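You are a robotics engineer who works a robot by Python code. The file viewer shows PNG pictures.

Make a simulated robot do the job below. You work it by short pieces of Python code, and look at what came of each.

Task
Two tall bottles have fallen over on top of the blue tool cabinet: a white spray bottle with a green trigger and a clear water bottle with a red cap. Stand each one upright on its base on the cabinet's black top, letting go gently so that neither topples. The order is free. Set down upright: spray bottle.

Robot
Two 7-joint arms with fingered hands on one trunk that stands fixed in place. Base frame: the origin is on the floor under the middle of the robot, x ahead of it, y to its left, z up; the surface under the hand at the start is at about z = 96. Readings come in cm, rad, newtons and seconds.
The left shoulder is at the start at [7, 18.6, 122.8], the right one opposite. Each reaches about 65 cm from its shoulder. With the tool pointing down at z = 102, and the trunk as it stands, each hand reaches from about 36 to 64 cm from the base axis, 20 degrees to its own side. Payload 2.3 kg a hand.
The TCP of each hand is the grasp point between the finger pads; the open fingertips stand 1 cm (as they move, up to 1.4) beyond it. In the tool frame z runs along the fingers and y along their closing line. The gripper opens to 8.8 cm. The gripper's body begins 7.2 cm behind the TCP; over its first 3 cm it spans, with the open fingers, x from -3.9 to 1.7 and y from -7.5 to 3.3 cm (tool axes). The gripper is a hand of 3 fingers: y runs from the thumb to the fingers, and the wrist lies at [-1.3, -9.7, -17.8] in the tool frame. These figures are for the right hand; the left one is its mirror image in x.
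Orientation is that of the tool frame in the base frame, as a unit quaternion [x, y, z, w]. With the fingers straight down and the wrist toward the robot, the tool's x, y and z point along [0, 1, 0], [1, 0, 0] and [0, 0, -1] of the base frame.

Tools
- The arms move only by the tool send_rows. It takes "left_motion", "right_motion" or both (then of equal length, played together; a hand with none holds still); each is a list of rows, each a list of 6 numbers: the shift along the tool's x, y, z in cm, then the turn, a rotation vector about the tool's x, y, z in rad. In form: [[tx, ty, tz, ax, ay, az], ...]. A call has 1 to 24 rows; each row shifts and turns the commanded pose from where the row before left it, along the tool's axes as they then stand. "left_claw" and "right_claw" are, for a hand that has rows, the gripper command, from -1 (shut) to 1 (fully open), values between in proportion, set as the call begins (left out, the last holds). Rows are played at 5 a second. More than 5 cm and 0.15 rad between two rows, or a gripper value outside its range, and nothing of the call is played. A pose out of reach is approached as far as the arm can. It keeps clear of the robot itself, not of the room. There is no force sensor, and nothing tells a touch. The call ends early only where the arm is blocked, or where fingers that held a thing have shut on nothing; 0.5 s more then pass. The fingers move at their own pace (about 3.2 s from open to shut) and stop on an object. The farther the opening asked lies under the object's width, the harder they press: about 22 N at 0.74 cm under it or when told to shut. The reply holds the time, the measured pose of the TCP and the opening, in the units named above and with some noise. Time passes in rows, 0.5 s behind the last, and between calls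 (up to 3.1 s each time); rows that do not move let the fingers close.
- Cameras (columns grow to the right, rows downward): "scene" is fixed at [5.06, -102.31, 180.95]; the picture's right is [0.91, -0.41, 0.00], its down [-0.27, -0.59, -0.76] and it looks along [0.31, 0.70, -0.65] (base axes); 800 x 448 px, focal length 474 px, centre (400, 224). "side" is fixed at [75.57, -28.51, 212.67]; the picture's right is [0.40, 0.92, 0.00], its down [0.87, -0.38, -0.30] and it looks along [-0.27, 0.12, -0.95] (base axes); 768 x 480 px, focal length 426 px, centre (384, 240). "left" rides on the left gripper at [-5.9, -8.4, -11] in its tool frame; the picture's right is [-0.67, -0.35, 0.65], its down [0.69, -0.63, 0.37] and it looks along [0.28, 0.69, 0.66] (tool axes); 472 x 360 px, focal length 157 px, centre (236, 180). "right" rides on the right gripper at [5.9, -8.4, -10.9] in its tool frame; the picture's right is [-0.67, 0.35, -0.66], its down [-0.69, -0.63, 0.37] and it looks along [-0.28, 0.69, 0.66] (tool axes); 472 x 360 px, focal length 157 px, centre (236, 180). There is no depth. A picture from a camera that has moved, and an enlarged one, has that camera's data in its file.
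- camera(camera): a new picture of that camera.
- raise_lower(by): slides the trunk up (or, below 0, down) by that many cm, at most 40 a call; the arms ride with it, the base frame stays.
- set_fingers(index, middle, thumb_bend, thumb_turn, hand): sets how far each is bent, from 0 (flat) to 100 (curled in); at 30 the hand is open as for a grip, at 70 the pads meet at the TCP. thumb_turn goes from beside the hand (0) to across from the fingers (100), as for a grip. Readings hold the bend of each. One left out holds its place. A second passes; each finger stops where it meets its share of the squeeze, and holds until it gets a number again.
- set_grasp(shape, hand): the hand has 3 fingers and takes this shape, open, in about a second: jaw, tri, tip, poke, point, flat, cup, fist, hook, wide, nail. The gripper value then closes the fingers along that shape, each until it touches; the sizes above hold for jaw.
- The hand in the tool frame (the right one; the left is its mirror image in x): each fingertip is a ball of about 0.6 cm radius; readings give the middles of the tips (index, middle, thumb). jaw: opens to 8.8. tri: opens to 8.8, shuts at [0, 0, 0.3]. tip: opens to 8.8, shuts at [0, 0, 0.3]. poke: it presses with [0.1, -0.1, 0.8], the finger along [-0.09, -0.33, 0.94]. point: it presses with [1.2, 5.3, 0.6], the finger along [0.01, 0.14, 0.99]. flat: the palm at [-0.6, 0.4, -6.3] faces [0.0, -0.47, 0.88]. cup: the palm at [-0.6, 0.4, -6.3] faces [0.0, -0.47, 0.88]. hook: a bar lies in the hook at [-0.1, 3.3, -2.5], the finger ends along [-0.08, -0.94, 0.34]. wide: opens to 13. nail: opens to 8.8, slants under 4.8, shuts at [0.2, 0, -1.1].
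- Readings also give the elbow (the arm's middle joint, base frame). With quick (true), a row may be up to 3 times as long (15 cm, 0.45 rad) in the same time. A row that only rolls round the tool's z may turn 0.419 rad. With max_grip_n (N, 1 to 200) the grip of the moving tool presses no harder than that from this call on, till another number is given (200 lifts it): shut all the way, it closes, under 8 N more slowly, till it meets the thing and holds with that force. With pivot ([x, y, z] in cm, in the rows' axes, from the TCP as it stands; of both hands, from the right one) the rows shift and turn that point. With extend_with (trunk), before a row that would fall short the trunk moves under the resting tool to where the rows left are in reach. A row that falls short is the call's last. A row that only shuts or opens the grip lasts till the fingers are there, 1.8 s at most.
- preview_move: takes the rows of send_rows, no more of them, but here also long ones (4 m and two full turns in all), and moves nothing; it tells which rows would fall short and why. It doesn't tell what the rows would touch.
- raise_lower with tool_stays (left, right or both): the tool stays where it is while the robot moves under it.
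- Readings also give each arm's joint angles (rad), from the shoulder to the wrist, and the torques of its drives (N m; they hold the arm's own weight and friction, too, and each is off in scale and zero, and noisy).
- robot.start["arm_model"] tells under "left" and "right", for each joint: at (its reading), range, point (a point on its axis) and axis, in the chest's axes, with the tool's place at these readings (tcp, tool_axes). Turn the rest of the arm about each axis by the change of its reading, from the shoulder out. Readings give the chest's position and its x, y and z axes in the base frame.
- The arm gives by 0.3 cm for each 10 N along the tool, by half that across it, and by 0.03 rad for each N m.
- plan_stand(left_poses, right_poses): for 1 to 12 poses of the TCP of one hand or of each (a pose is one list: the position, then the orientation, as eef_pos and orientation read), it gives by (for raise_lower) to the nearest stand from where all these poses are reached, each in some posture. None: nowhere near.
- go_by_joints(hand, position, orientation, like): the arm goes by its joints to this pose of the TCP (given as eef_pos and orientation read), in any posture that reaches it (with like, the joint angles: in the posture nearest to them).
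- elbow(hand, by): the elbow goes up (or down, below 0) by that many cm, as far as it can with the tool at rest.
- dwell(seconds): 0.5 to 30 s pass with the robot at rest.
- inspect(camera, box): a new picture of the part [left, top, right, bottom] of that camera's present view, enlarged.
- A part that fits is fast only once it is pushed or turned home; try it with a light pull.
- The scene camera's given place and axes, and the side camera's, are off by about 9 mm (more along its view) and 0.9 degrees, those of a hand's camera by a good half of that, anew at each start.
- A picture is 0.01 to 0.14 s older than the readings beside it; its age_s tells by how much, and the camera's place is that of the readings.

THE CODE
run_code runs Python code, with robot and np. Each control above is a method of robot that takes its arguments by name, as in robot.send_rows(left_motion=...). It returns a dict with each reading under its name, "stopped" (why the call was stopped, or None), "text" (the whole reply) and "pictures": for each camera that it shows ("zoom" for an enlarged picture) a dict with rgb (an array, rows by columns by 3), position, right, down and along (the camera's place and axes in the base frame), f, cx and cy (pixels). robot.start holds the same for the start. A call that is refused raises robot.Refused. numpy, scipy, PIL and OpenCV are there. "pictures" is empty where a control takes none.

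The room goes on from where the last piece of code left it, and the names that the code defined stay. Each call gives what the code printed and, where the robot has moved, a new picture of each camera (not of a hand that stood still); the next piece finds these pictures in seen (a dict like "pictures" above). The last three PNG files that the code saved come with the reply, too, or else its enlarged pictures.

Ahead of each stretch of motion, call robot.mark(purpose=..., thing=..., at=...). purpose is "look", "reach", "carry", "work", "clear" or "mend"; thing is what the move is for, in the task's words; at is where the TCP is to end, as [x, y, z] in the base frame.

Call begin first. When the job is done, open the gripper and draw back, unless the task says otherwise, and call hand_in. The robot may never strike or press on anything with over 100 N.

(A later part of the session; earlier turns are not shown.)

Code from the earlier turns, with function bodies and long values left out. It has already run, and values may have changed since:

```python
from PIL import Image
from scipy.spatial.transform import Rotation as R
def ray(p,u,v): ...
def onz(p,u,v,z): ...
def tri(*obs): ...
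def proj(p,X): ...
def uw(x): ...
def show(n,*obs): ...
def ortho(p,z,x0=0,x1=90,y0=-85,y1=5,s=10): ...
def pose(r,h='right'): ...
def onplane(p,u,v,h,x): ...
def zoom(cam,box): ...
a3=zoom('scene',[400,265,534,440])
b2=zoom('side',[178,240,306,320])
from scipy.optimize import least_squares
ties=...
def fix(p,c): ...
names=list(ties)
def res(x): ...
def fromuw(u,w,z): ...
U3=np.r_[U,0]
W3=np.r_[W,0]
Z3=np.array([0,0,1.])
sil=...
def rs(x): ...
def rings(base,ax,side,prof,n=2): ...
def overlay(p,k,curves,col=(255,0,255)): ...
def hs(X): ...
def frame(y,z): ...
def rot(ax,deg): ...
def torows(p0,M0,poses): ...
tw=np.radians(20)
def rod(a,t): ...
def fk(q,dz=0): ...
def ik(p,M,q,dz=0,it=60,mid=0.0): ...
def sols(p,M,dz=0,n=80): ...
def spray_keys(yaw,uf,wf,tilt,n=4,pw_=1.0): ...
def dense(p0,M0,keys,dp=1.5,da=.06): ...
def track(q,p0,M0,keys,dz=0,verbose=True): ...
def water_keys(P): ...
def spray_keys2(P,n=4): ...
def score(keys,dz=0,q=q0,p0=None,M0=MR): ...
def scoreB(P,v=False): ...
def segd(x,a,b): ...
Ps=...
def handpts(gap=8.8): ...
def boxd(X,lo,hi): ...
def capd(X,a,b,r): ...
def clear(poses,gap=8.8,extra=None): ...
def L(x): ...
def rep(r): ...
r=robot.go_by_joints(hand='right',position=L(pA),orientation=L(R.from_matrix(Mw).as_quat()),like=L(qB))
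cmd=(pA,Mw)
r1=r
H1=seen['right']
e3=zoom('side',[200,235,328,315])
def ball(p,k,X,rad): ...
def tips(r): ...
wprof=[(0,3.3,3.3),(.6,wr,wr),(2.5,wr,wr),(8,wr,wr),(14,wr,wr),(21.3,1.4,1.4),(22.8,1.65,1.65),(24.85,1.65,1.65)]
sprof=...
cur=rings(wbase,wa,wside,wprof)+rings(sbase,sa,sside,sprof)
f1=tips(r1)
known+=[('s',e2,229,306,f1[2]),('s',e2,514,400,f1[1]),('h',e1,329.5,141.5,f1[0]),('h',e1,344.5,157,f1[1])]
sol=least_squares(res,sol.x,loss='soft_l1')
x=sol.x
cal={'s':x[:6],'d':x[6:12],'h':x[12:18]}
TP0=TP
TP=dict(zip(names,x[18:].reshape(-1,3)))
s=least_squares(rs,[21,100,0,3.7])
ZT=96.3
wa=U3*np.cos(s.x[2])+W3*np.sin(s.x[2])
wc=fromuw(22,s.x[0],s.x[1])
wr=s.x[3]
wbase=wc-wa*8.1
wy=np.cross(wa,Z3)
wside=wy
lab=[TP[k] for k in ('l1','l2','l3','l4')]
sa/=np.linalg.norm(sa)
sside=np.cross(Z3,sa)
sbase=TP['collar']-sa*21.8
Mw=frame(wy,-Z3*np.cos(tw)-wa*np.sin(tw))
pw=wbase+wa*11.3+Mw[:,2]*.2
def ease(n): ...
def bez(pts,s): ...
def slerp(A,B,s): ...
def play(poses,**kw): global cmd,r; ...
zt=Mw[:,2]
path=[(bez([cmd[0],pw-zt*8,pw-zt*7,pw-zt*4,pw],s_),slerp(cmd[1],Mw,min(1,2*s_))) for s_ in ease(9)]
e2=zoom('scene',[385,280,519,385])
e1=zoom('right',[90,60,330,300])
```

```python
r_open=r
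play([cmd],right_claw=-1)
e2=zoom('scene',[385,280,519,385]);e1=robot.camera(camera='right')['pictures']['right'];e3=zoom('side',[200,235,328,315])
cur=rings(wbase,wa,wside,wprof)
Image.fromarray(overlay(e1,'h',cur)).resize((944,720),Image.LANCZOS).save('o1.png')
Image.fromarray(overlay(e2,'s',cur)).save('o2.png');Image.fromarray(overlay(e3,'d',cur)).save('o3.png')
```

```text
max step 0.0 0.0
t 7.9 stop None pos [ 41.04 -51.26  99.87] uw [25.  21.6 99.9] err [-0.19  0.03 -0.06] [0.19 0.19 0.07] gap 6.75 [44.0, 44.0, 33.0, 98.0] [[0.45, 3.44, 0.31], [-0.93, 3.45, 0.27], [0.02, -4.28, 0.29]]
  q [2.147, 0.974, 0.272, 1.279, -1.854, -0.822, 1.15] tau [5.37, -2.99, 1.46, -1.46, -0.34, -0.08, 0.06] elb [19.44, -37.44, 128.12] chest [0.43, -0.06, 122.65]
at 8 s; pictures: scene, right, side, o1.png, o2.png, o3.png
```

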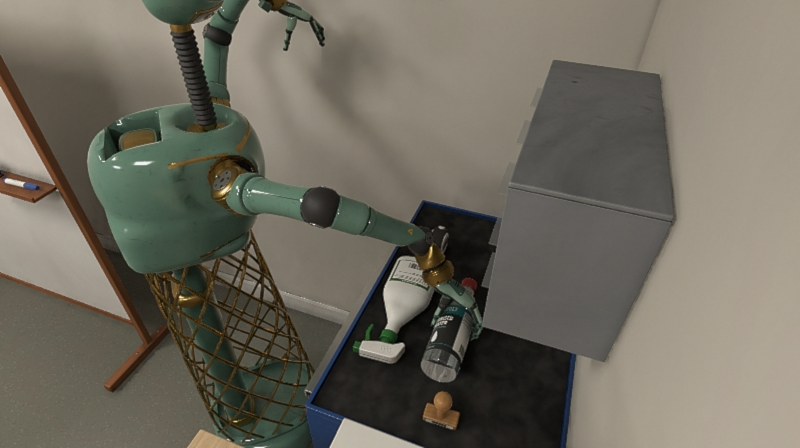

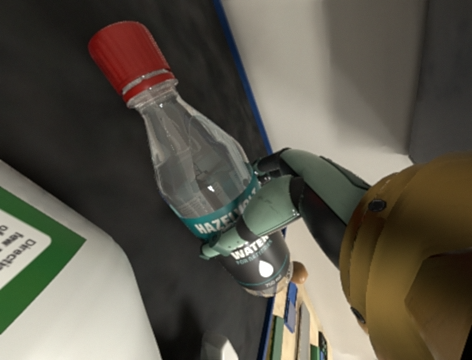

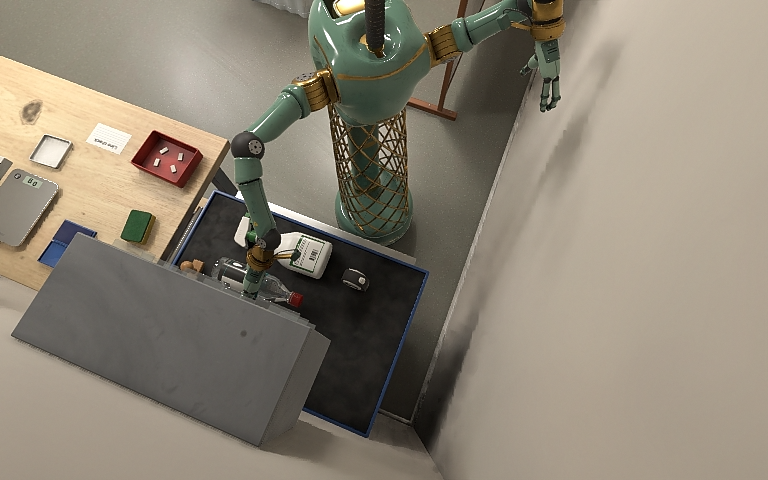

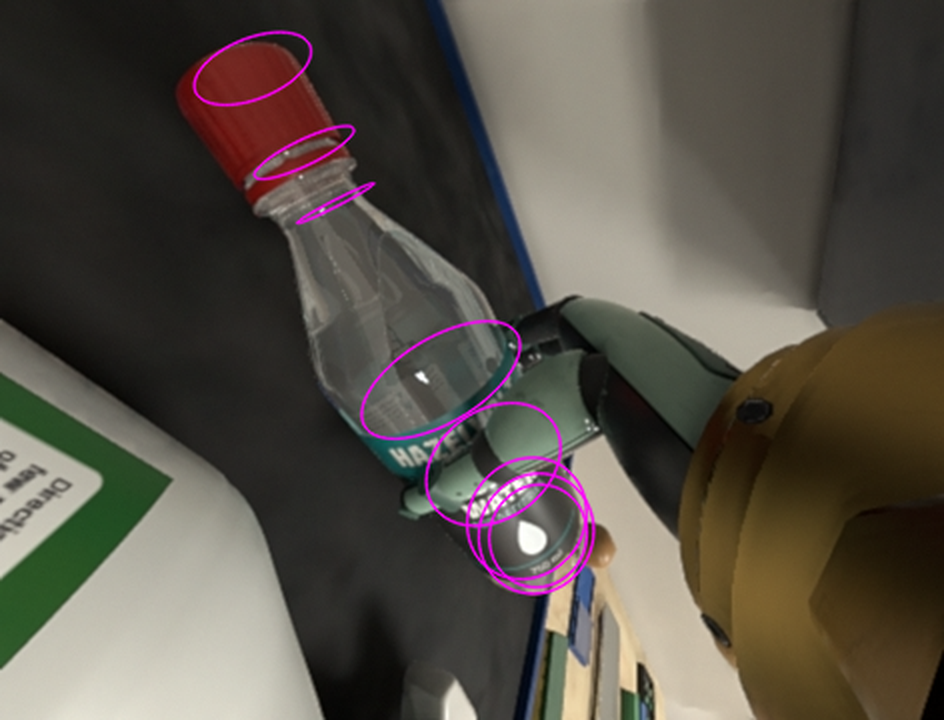

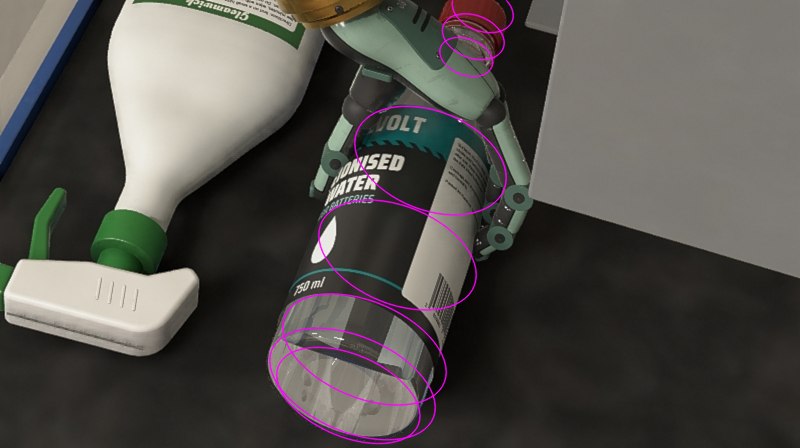

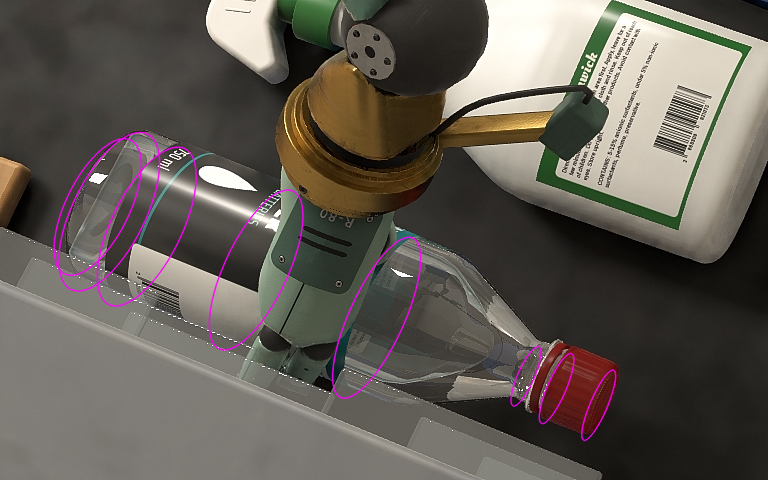

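```python
r_shut=r;Hg=e1
pwf=fromuw(23,21,ZT+11.2)
robot.mark(purpose='carry',thing='water bottle',at=L(pwf))
p_,M_=cmd
play([(p_+Z3*3.5*s_,M_) for s_ in ease(5)])
Hl=robot.camera(camera='right')['pictures']['right']
Image.fromarray(np.hstack([Hg['rgb'],Hl['rgb']])).resize((1888,720),Image.LANCZOS).save('o1.png')
e2=zoom('scene',[385,260,519,385]);Image.fromarray(e2['rgb']).save('o2.png')
def mass(ra,rb):
    t,M,pts,axs=fk(np.array(rb['right_joint angles']));J=np.cross(axs,t-pts)[:,2]/100*9.81
    d=np.array(rb['right_joint torques'])-ra['right_joint torques'];print('J',J,'d',d,'m',J@d/(J@J))
mass(r_shut,r)
```

```text
max step 1.04 0.0
t 10.0 stop None pos [ 41.25 -51.4  103.46] uw [ 25.1  21.9 103.5] err [ 0.02 -0.11  0.03] [0.4  0.03 0.17] gap 6.68 [44.0, 45.0, 34.0, 99.0] [[0.45, 3.44, 0.31], [-0.96, 3.39, 0.37], [0.04, -4.31, 0.36]]
  q [2.297, 1.009, 0.284, 1.328, -1.84, -0.934, 1.056] tau [7.23, -4.83, 2.8, -2.42, -1.0, -0.14, -0.01] elb [18.0, -37.87, 129.47] chest [0.65, -0.35, 122.68]
J [ 3.31 -2.12  1.53 -1.7  -0.87 -0.06 -0.03] d [ 1.86 -1.84  1.34 -0.96 -0.66 -0.06 -0.07] m 0.6685394496874533
at 10 s; pictures: scene, right, side, o1.png, o2.png
```

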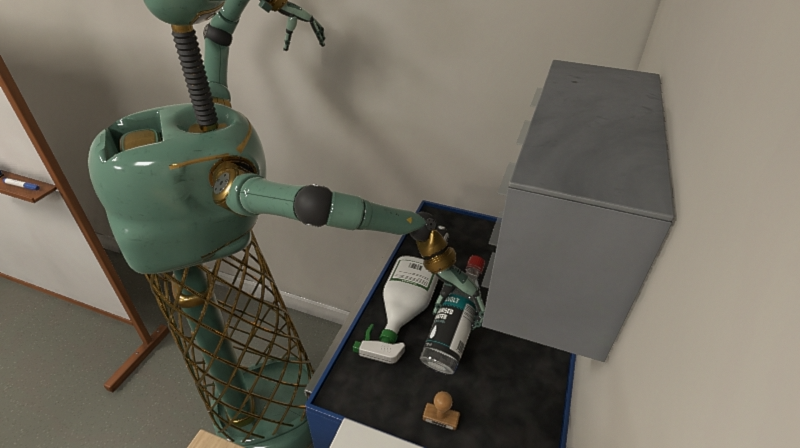

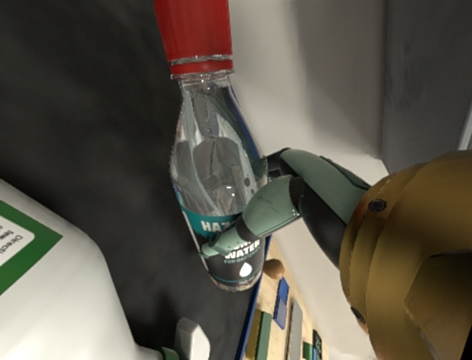

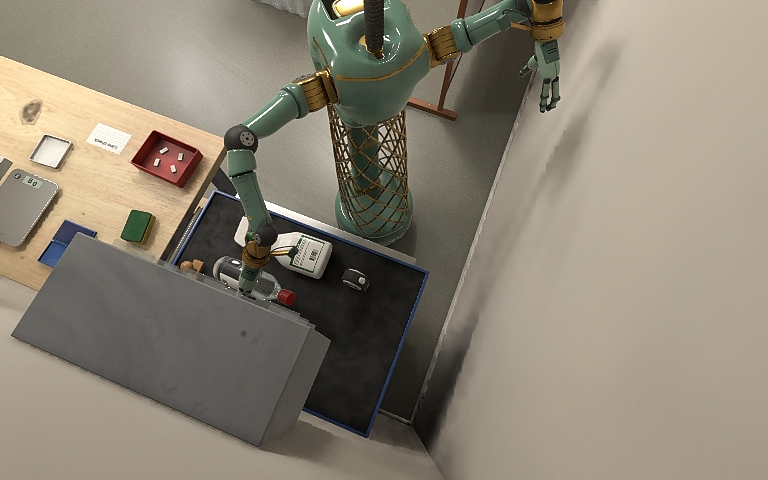

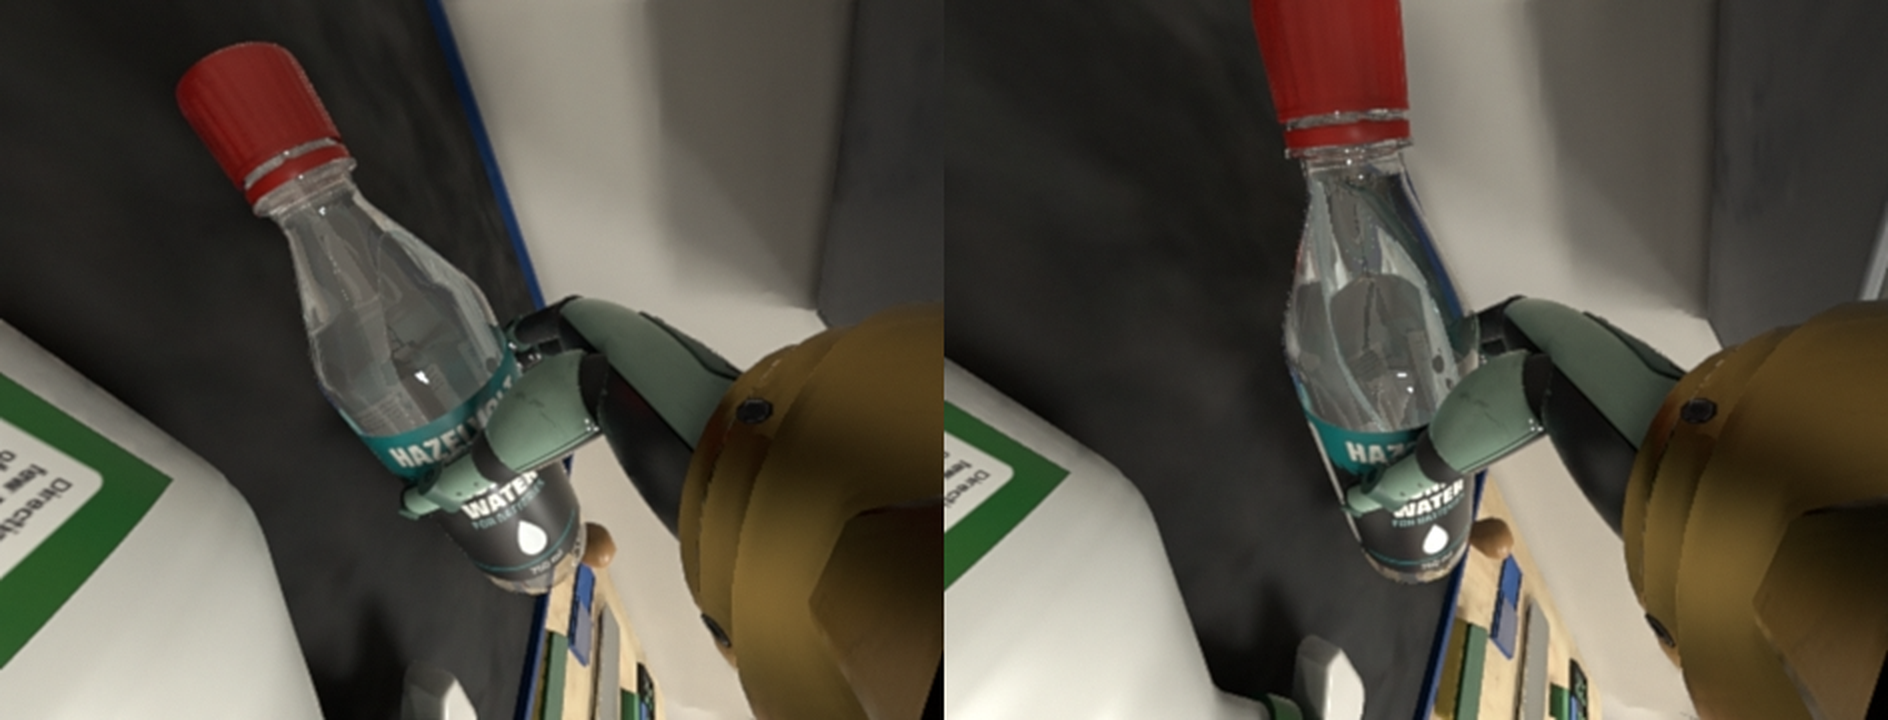

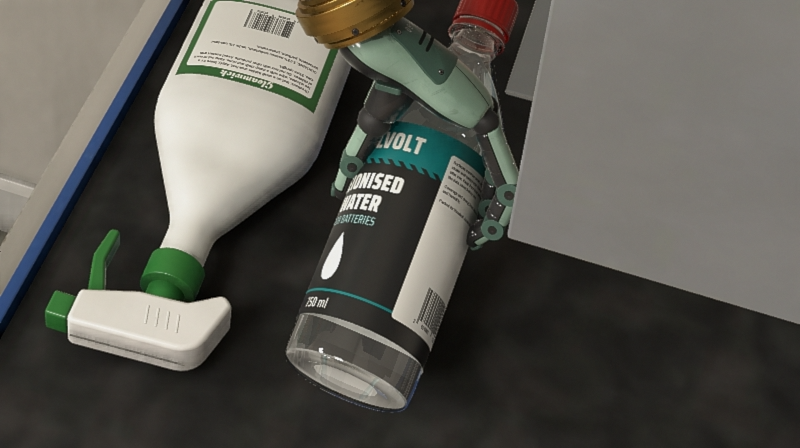

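```python
r_l=r
e2=zoom('scene',[385,245,519,385]);e3=zoom('side',[195,235,323,315]);Hl=robot.camera(camera='right')['pictures']['right']
Image.fromarray(e2['rgb']).save('o1.png');Image.fromarray(e3['rgb']).save('o2.png');Image.fromarray(Hl['rgb']).resize((944,720),Image.LANCZOS).save('o3.png')
```

```text
at 10 s; pictures: o1.png, o2.png, o3.png
```

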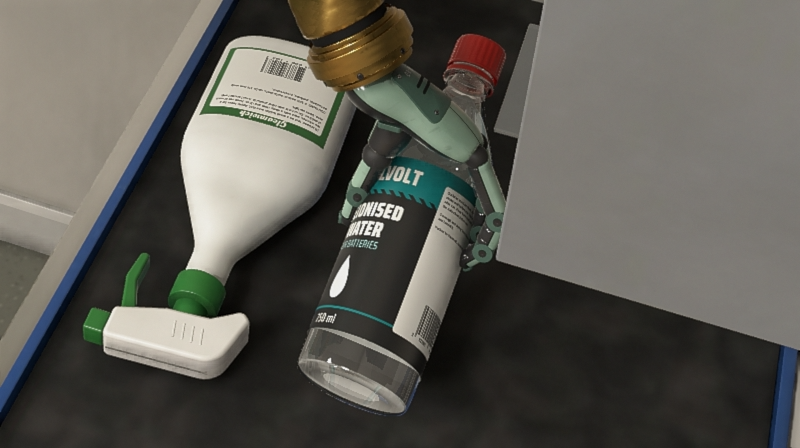

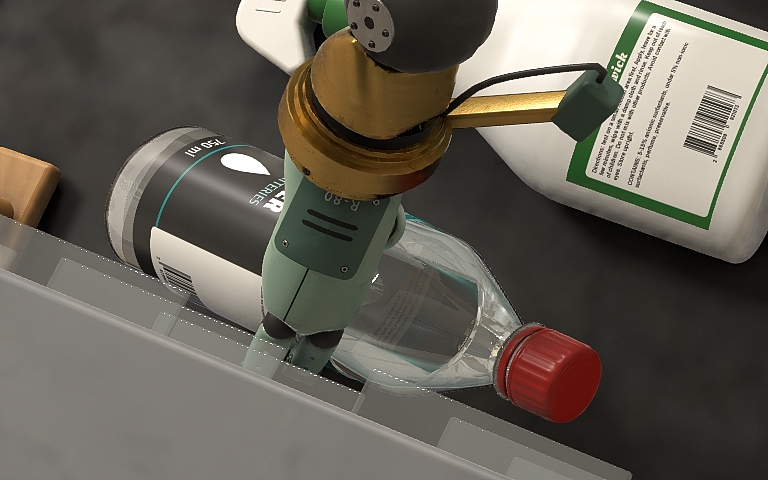

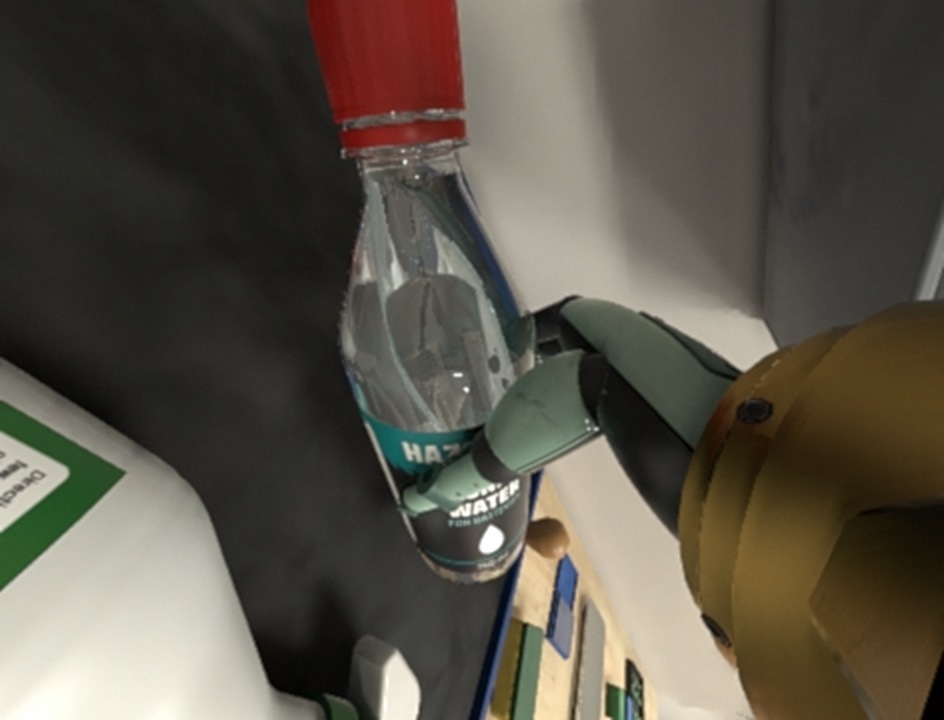

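```python
B0=np.stack([np.cross(wy,wa),wy,wa],1)  # bottle frame, z along its axis
FW={k:B0.T@(TP[k]-wbase) for k in ('T','droptip')};FW['cap']=np.array([0,0,(TP['cap']-wbase)@wa]);FW['ring']=np.array([0,0,22.35]);print(FW)
def fitbottle(b,B,F,pts,sils,rad):
    def f(x):
        bb=b+x[:3];BB=R.from_rotvec(x[3:]).as_matrix()@B;out=list(x*1e-3)
        for k,p,u,v,n in pts:
            o,d=ray(fix(p,k),u,v);e=bb+BB@F[n]-o;out+=list(e-d*(e@d))
        for k,p,ps_ in sils:
            for u,v in ps_:
                o,d=ray(fix(p,k),u,v);n=np.cross(d,BB[:,2]);n/=np.linalg.norm(n);out.append(abs((bb-o)@n)-rad)
        return out
    s=least_squares(f,np.zeros(6));print('res',s.fun[6:].round(2))
    return b+s.x[:3],R.from_rotvec(s.x[3:]).as_matrix()@B
wb1,B1=fitbottle(wbase,B0,FW,[('s',e2,476,58,'cap'),('d',e3,557,376,'cap'),('s',e2,350,255,'droptip'),('d',e3,272,171,'droptip'),('s',e2,419,180,'T')],
  [('s',e2,[(310,325),(325,279),(428,360),(445,313)]),('d',e3,[(230,139),(275,159),(165,284),(235,322)]),('h',Hl,[(181,210),(198,250)])],wr)
def inhand(b,B,r):
    p,M=pose(r);a=B[:,2];h=(p-b)@a;print('base',uw(b),'axis uwz',np.array([a@U3,a@W3,a[2]]).round(3),'elev',np.degrees(np.arcsin(a[2])).round(1),'axis in tool',M.T@a,'h',h.round(2),'centre in tool',M.T@(b+a*h-p))
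inhand(wb1,B1,r)
cur=rings(wb1,B1[:,2],B1[:,1],wprof);print('lowest',np.vstack(cur)[:,2].min())
Image.fromarray(overlay(Hl,'h',cur)).resize((944,720),Image.LANCZOS).save('o1.png')
Image.fromarray(overlay(e2,'s',cur+[ball(e2,'s',X,.6) for X in tips(r)])).save('o2.png');Image.fromarray(overlay(e3,'d',cur)).save('o3.png')
```

```text
{'T': array([ 3.65,  0.11, 13.1 ]), 'droptip': array([ 2.81, -2.45,  7.33]), 'cap': array([ 0.  ,  0.  , 23.71]), 'ring': array([ 0.  ,  0.  , 22.35])}
res [-0.05 -0.02 -0.05 -0.1  -0.04  0.03 -0.05  0.05  0.01  0.19 -0.05 -0.06  0.04  0.05  0.05 -0.18  0.01 -0.11 -0.11 -0.27 -0.3  -0.36 -0.18  0.01 -0.07]
base [15.  20.9 99.4] axis uwz [0.94 0.05 0.35] elev 20.6 axis in tool [ 0.76  0.07 -0.65] h 10.86 centre in tool [ 0.21 -0.42  0.2 ]
lowest 96.0081022436547
at 10 s; pictures: o1.png, o2.png, o3.png
```

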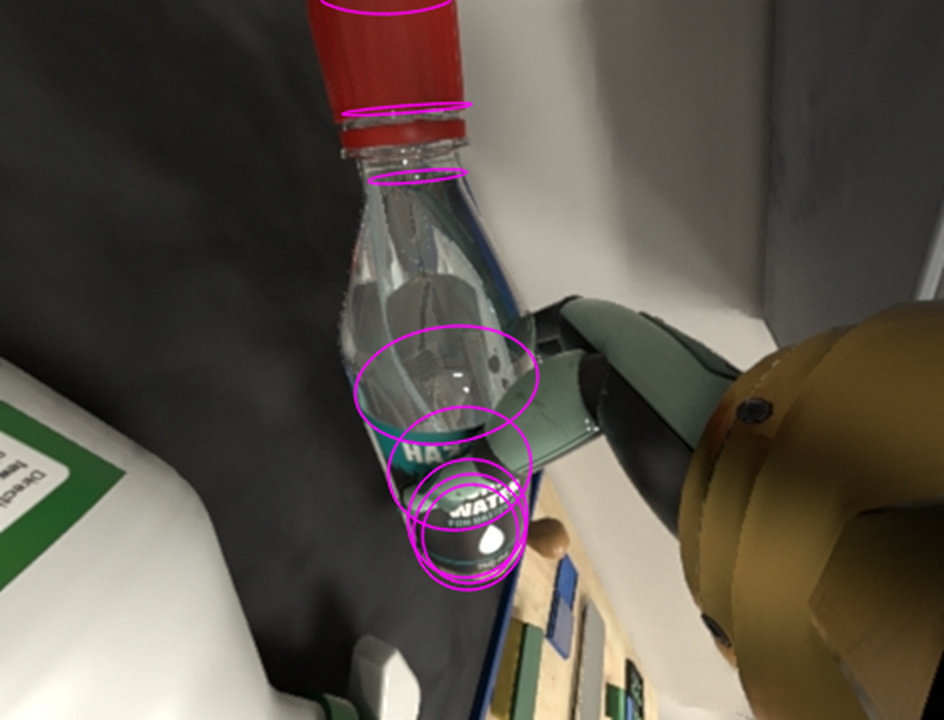

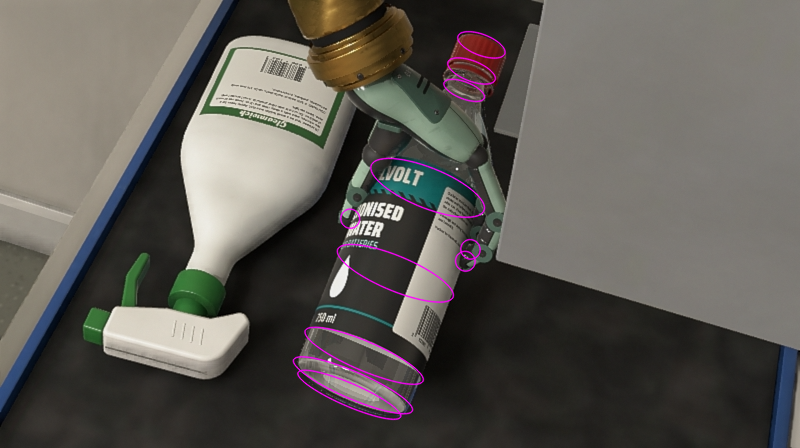

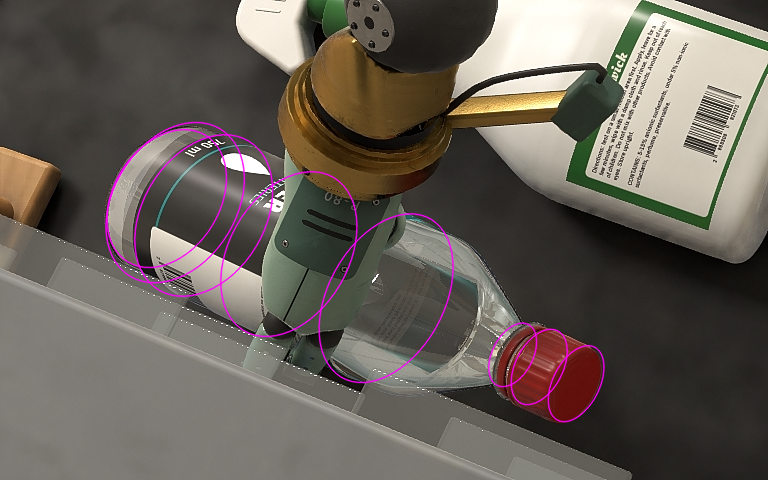

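```python
def align(a,b=Z3):
    v=np.cross(a,b);return v/np.linalg.norm(v)*np.arctan2(np.linalg.norm(v),a@b)
def body_pts(b,B,prof): return np.vstack(rings(b,B[:,2],B[:,1],prof))
pm,Mm=pose(r)
BPw=(body_pts(wb1,B1,wprof)-pm)@Mm    # bottle points in the tool frame
aw_t=Mm.T@B1[:,2];bw_t=Mm.T@(wb1-pm)
def water_turn(yaw,uf,wf,n=16):
    p0,M0=cmd;rv=align(M0@aw_t);low0=(p0+BPw@M0.T)[:,2].min();out=[]
    Mf=rot(Z3,yaw)@R.from_rotvec(rv).as_matrix()@M0;pf=fromuw(uf,wf,0)-Mf@bw_t
    for s_ in ease(n):
        M=rot(Z3,yaw*s_**2)@R.from_rotvec(rv*s_).as_matrix()@M0
        p=p0+(pf-p0)*s_;c=np.clip((s_-.1)/.7,0,1);c=c*c*(3-2*c)
        p[2]=low0+1.4*c-(BPw@M.T)[:,2].min();out.append((p,M))
    return out
ps=sbase+sa*19.0
for yaw in (0,-15,-30):
    path=water_turn(yaw,21,21);pf,Mf=path[-1]
    print(yaw,clear(path),clear(path,extra=(BPw,0)))
    for sy_ in (90,110,130):
        P_=dict(st=20,sroll=0,syaw=sy_,sp=1.8,su=38,sw=15)
        keys=path[3::4]+[(pf-Z3,Mf),(pf-Z3-Mf[:,2]*8,Mf)]+spray_keys2(P_)
        print('  ',sy_,robot.preview_move(right_motion=torows(*cmd,keys))['text'].split('\n')[0][:150],score(keys,0,np.array(r['right_joint angles']),*cmd))
print([uw(p) for p,M in path])
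```

```text
0 {'wall': 2.3, 'top': 6.0, 'stamp': 7.7, 'tape': 13.2, 'water': 1.2, 'spray': 1.8} {'wall': 2.3, 'top': 0.0, 'stamp': 4.1, 'tape': 12.1, 'water': -3.6, 'spray': 3.0}
   90 every row is in reach 0.06956222364987674
   110 every row is in reach 0.20187535389893796
   130 every row is in reach 0.20187535389893796
-15 {'wall': 2.6, 'top': 6.0, 'stamp': 7.5, 'tape': 13.2, 'water': 1.2, 'spray': 1.8} {'wall': 1.8, 'top': 0.0, 'stamp': 4.1, 'tape': 12.1, 'water': -3.7, 'spray': 2.6}
   90 every row is in reach 0.0695835485729992
   110 every row is in reach 0.1423179333665341
   130 every row is in reach 0.1423179333665341
-30 {'wall': 2.7, 'top': 6.0, 'stamp': 6.9, 'tape': 13.2, 'water': 1.2, 'spray': 1.8} {'wall': 1.3, 'top': 0.0, 'stamp': 4.1, 'tape': 12.1, 'water': -3.6, 'spray': 2.1}
   90 every row is in reach 0.06957471997945319
   110 every row is in reach 0.16726696169554733
   130 every row is in reach 0.16726696169554733
[array([ 25.1,  21.8, 103.5]), array([ 24.9,  21.8, 103.9]), array([ 24.7,  21.7, 104.3]), array([ 24.4,  21.7, 104.9]), array([ 24.1,  21.7, 105.5]), array([ 23.7,  21.6, 106.3]), array([ 23.3,  21.6, 107.1]), array([ 22.8,  21.5, 107.8]), array([ 22.4,  21.4, 108.4]), array([ 22. ,  21.4, 108.7]), array([ 21.6,  21.3, 108.8]), array([ 21.3,  21.3, 108.8]), array([ 21. ,  21.3, 108.6]), array([ 20.7,  21.2, 108.4]), array([ 20.6,  21.2, 108.3]), array([ 20.5,  21.2, 108.3])]
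at 10 s; pictures: scene, side
```

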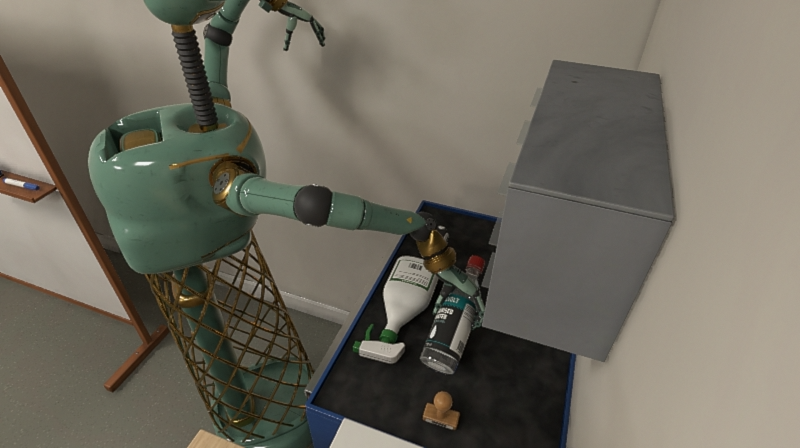

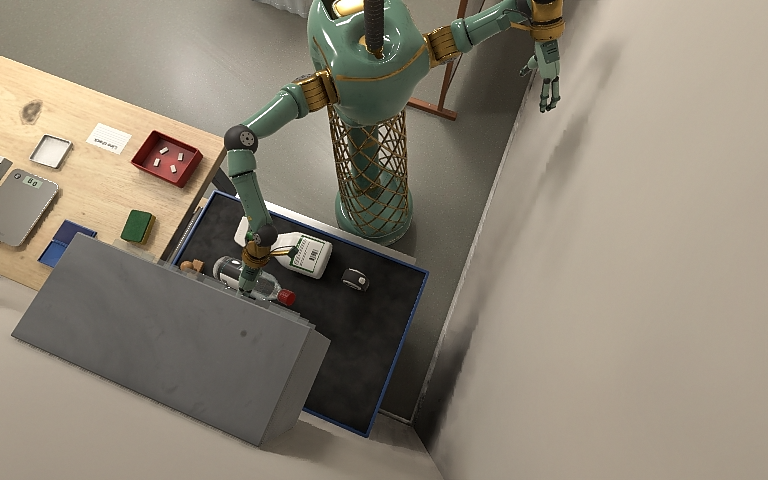

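```python
path=water_turn(0,21,21)
robot.mark(purpose='carry',thing='water bottle',at=L(path[-1][0]-Z3*1.2))
play(path);r_h=r
e2=zoom('scene',[385,240,519,385]);e3=zoom('side',[165,225,293,305]);Hh=robot.camera(camera='right')['pictures']['right']
p_,M_=pose(r);wb2=p_+M_@bw_t;B2=M_@Mm.T@B1
cur=rings(wb2,B2[:,2],B2[:,1],wprof)
Image.fromarray(np.hstack([Hl['rgb'],overlay(Hh,'h',cur)])).resize((1888,720),Image.LANCZOS).save('o1.png')
Image.fromarray(np.vstack([e2['rgb'],overlay(e2,'s',cur)])).save('o2.png');Image.fromarray(np.vstack([e3['rgb'],overlay(e3,'d',cur)])).save('o3.png')
```

```text
max step 0.9 0.113
t 14.4 stop None pos [ 37.81 -54.15 108.36] uw [ 20.7  21.4 108.4] err [ 0.01 -0.03  0.09] [-0.09  0.31 -0.07] gap 6.62 [45.0, 45.0, 33.0, 99.0] [[0.41, 3.35, 0.34], [-0.93, 3.28, 0.34], [-0.06, -4.4, 0.33]]
  q [2.588, 1.923, 0.878, 1.141, -1.229, -0.869, 0.175] tau [3.92, -8.55, 5.02, 1.58, 1.25, 1.05, 0.29] elb [5.08, -40.71, 116.79] chest [0.43, -0.53, 122.7]
at 14 s; pictures: scene, right, side, o1.png, o2.png, o3.png
```

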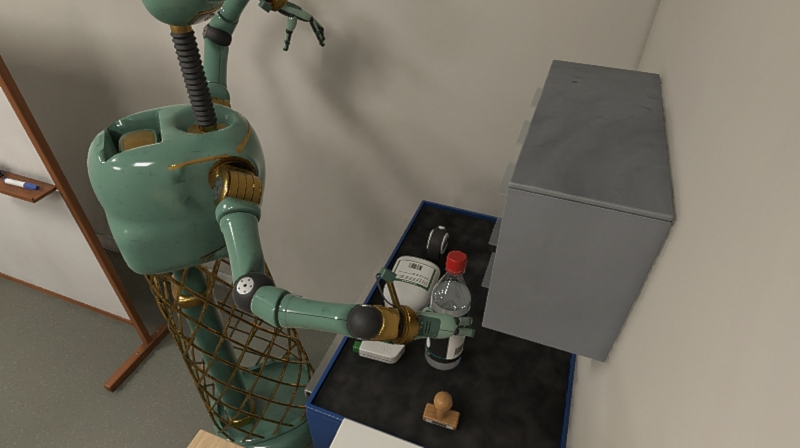

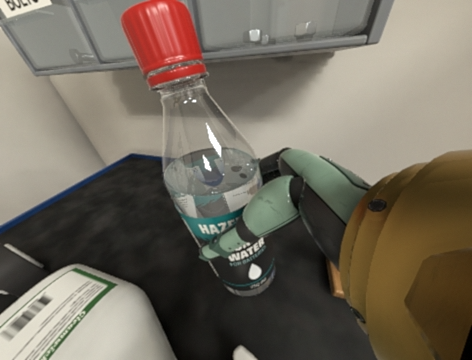

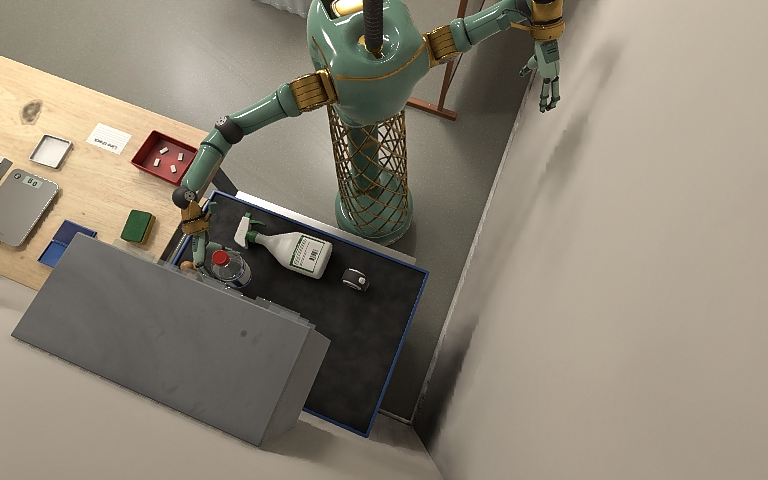

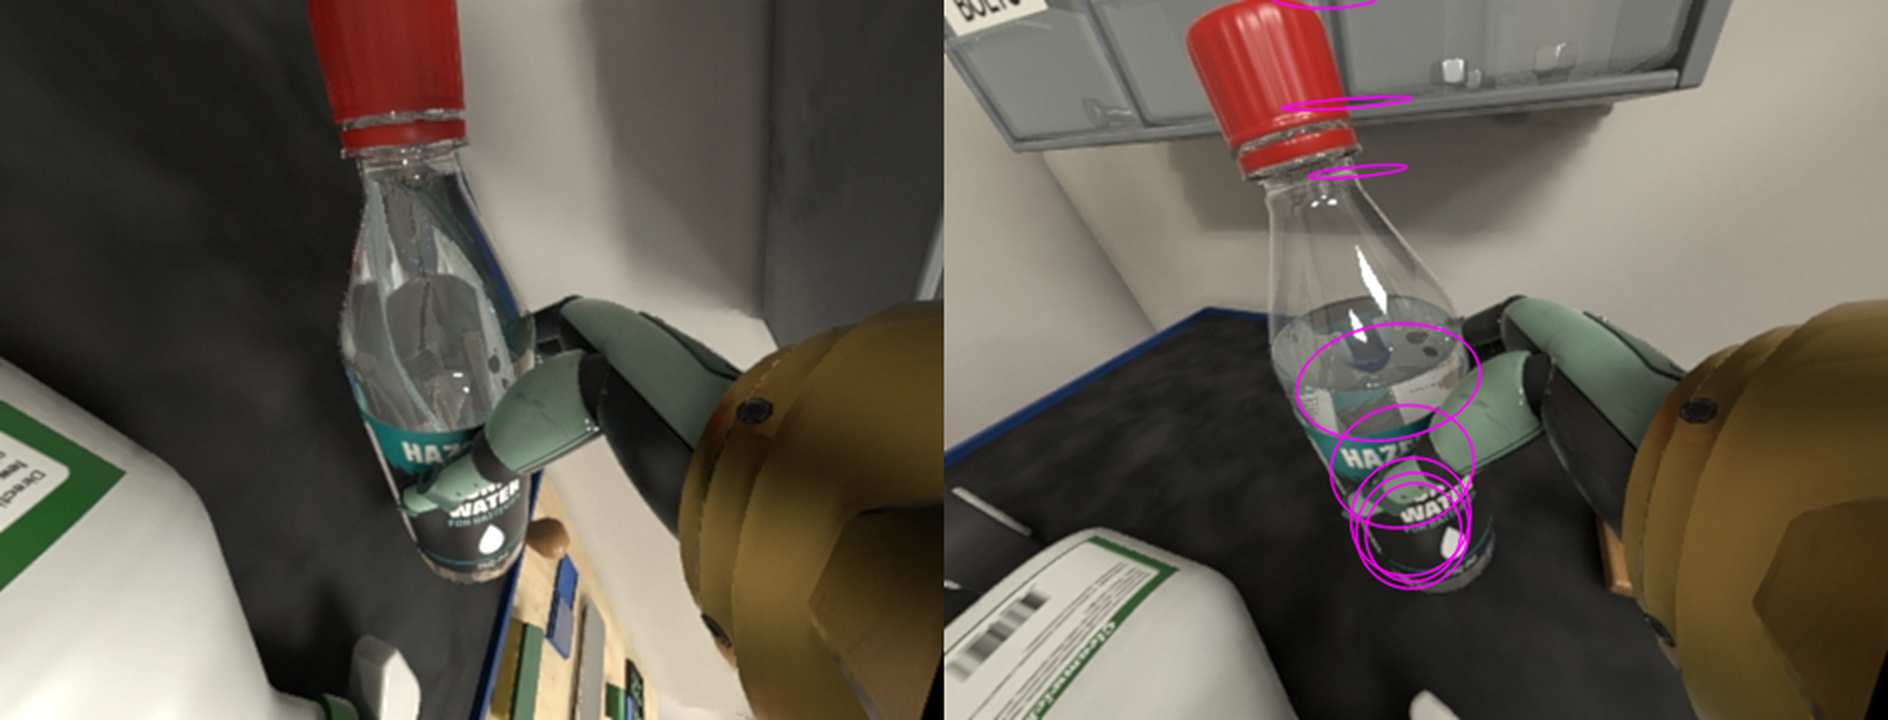

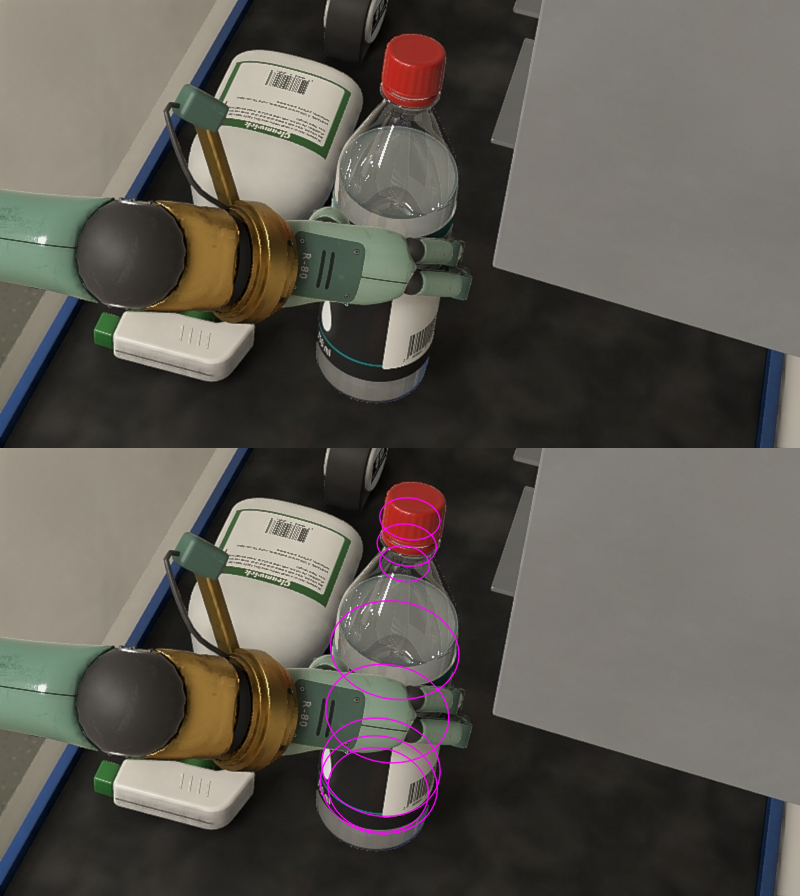

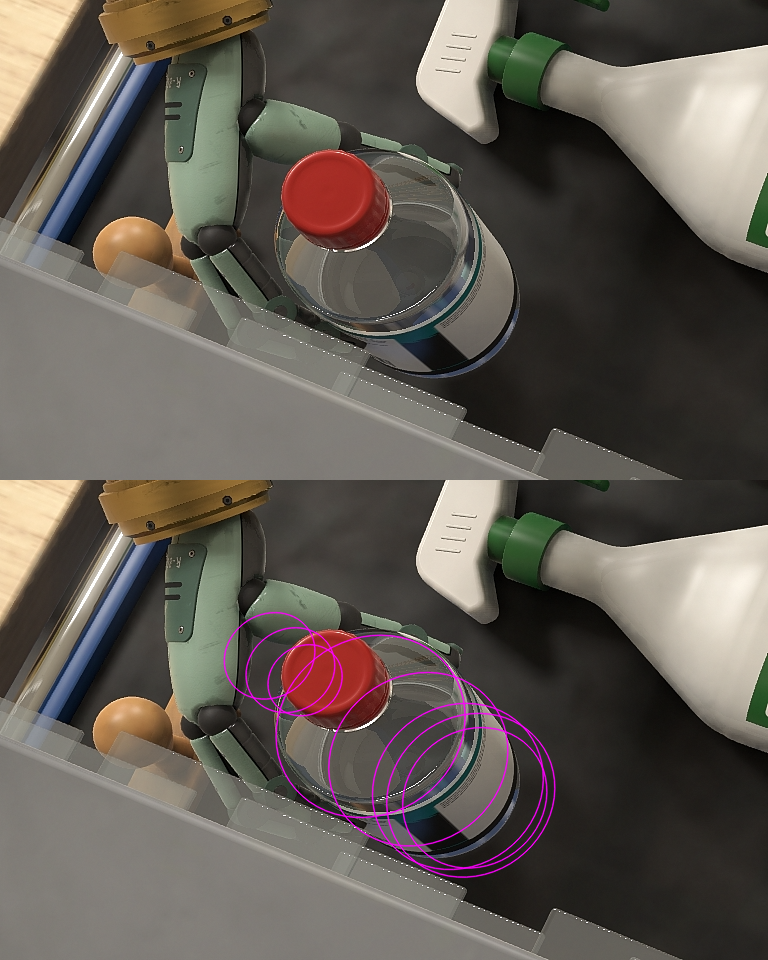

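```python
def fitb(b,B,F,pts,sils,ringobs,rad):
    def f(x):
        bb=b+x[:3];BB=R.from_rotvec(x[3:]).as_matrix()@B;out=list(x*1e-3);a=BB[:,2]
        for k,p,u,v,n in pts:
            o,d=ray(fix(p,k),u,v);e=bb+BB@F[n]-o;out+=list(e-d*(e@d))
        for k,p,ps_ in sils:
            for u,v in ps_:
                o,d=ray(fix(p,k),u,v);n=np.cross(d,a);n/=np.linalg.norm(n);out.append(abs((bb-o)@n)-rad)
        for k,p,h,rr,ps_ in ringobs:
            th=np.linspace(0,2*np.pi,1500);C=bb+a*h+rr*(np.outer(np.cos(th),BB[:,0])+np.outer(np.sin(th),BB[:,1]))
            for u,v in ps_:
                o,d=ray(fix(p,k),u,v);X=o+d*((bb+a*h-o)@a)/(d@a)
                out.append(np.sign(np.linalg.norm(X-bb-a*h)-rr)*np.linalg.norm(np.cross(C-o,d),axis=1).min())
        return out
    s=least_squares(f,np.zeros(6),diff_step=None);print('res',s.fun[6:].round(2))
    return b+s.x[:3],R.from_rotvec(s.x[3:]).as_matrix()@B
def oncyl(k,p,u,v,b,B,rad):
    o,d=ray(fix(p,k),u,v);o=B.T@(o-b);d=B.T@d
    A=d[:2]@d[:2];Bq=o[:2]@d[:2];C=o[:2]@o[:2]-rad**2;t=(-Bq-np.sqrt(max(0,Bq*Bq-A*C)))/A;return o+d*t
print('label low edge',oncyl('d',b2,252,178,wbase,B0,3.8),oncyl('s',a3,345,220,wbase,B0,3.8),'teal',oncyl('d',b2,282,180,wbase,B0,3.8),oncyl('s',a3,345,204,wbase,B0,3.8),'label top',oncyl('d',b2,492,270,wbase,B0,3.8),'cap top',oncyl('d',b2,723,374,wbase,B0,1.55))
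FW['top']=np.array([0,0,24.8])
wb2,B2=fitb(wb2,B2,FW,[('s',e2,415,49,'top'),('d',e3,328,191,'top'),('h',Hh,256,263,'droptip')],
  [('s',e2,[(317,345),(322,312),(337,180),(432,363),(440,315),(456,205)]),('d',e3,[(503,235),(478,198)])],
  [('s',e2,4.2,3.8,[(335,358),(360,367),(380,368)]),('d',e3,14,3.8,[(380,344),(440,327),(484,262)])],3.8)
inhand(wb2,B2,r)
cur=rings(wb2,B2[:,2],B2[:,1],wprof);print('lowest',np.vstack(cur)[:,2].min())
Image.fromarray(overlay(Hh,'h',cur)).resize((944,720),Image.LANCZOS).save('o1.png')
Image.fromarray(overlay(e2,'s',cur)).save('o2.png');Image.fromarray(overlay(e3,'d',cur)).save('o3.png')
```

```text
label low edge [3.8  0.01 2.66] [3.8  0.19 2.42] teal [ 3.78 -0.39  3.91] [ 3.79 -0.2   3.76] label top [ 3.8  -0.11 14.24] cap top [ 1.54  0.2  24.9 ]
res [-0.25 -0.2  -0.32  0.24  0.22 -0.15  0.06 -0.    0.02 -0.13 -0.23 -0.3  -0.    0.02 -0.08  0.31  0.31  0.38  0.2   0.05  0.06  0.06  0.04]
base [19.1 21.2 96.8] axis uwz [ 0.17 -0.02  0.99] elev 80.3 axis in tool [ 0.86  0.04 -0.52] h 11.63 centre in tool [ 0.19 -0.5   0.28]
lowest 96.2706759868502
at 14 s; pictures: o1.png, o2.png, o3.png
```

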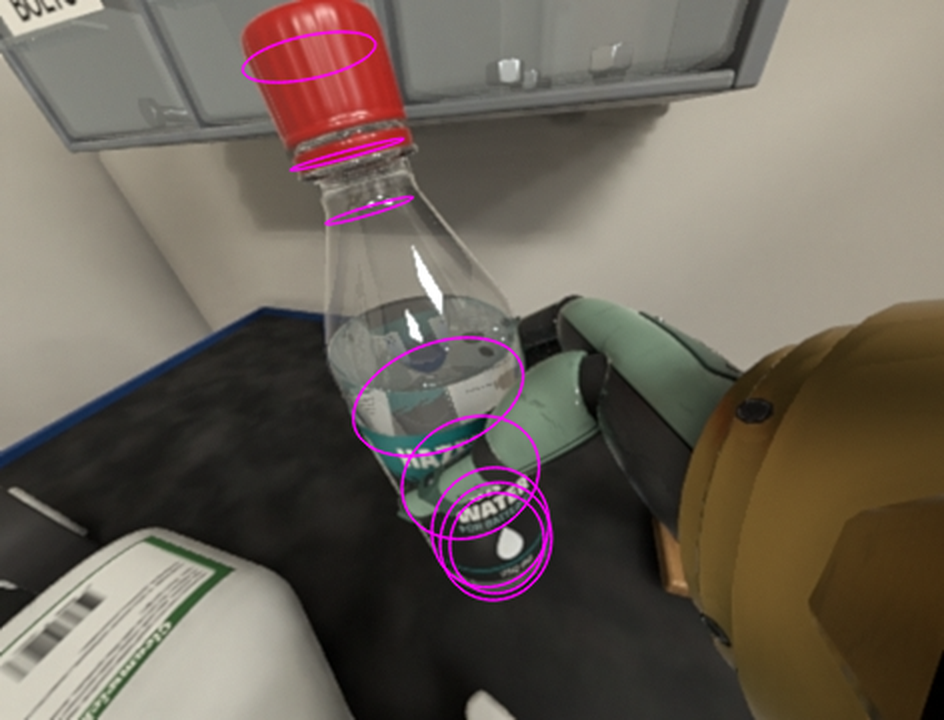

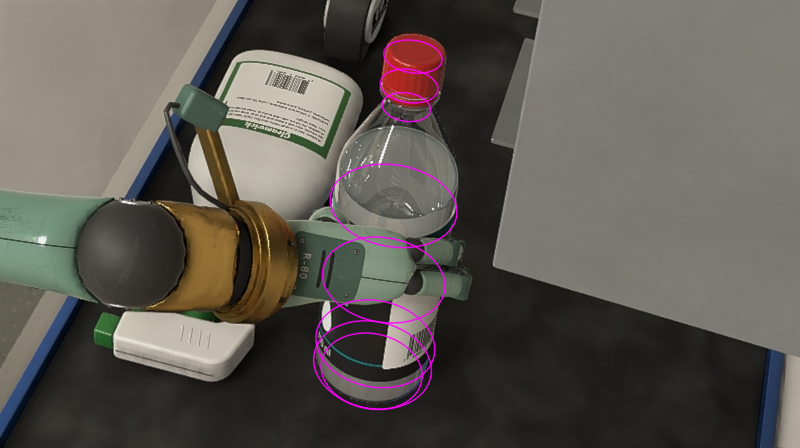

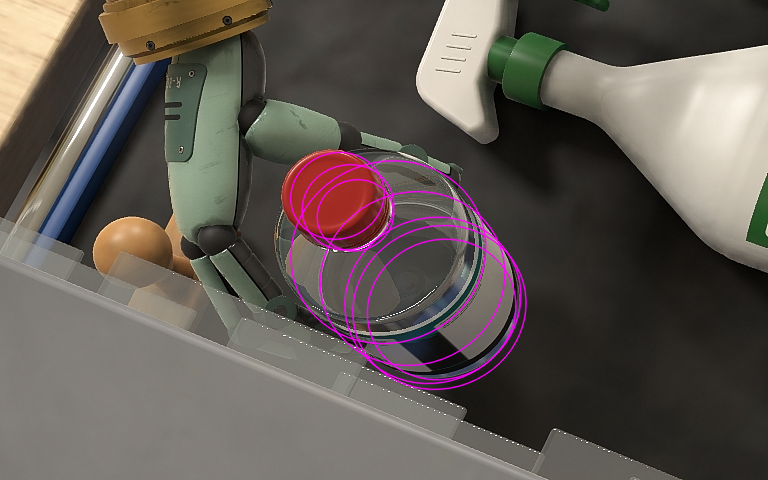

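```python
FW['top']=np.array([0,0,24.9]);FW['ring']=np.array([0,0,22.3])
wb2,B2=fitb(wb2,B2,FW,[('s',e2,415,49,'top'),('d',e3,328,191,'top'),('h',Hh,256,263,'droptip'),('h',Hh,176,75,'ring')],
  [('s',e2,[(317,345),(322,312),(337,180),(432,363),(440,315),(456,205)]),('d',e3,[(503,235),(478,198)])],
  [('s',e2,3.8,3.7,[(335,358),(360,367),(380,368)]),('s',e2,2.5,3.7,[(370,381)]),('d',e3,14.2,3.7,[(380,340),(440,322),(480,262)])],3.72)
inhand(wb2,B2,r)
wprof=[(0.15,3.1,3.1),(.7,3.7,3.7),(2.5,3.7,3.7),(14.2,3.7,3.7),(22.3,1.65,1.65),(24.85,1.6,1.6)]
cur=rings(wb2,B2[:,2],B2[:,1],wprof);print('lowest',np.vstack(cur)[:,2].min())
print(uw(tri((fix(e2,'s'),415,49),(fix(e3,'d'),328,191))[0]))
Image.fromarray(overlay(Hh,'h',cur)).resize((944,720),Image.LANCZOS).save('o1.png')
e4=zoom('scene',[385,310,519,385])
Image.fromarray(np.vstack([overlay(e2,'s',cur),overlay(e4,'s',cur[:2])])).save('o2.png');Image.fromarray(overlay(e3,'d',cur)).save('o3.png')
```

```text
res [-0.13 -0.08 -0.14  0.13  0.11 -0.08  0.16  0.03  0.06 -0.    0.04 -0.31 -0.08 -0.18 -0.22  0.12  0.12 -0.    0.34  0.39  0.39  0.2   0.05 -0.01  0.07  0.1   0.08]
base [19.2 21.1 97.1] axis uwz [ 0.16 -0.01  0.99] elev 80.6 axis in tool [ 0.85  0.04 -0.52] h 11.38 centre in tool [ 0.2  -0.51  0.28]
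lowest 96.71212712728092
[ 23.2  20.8 122. ]
at 14 s; pictures: o1.png, o2.png, o3.png
```

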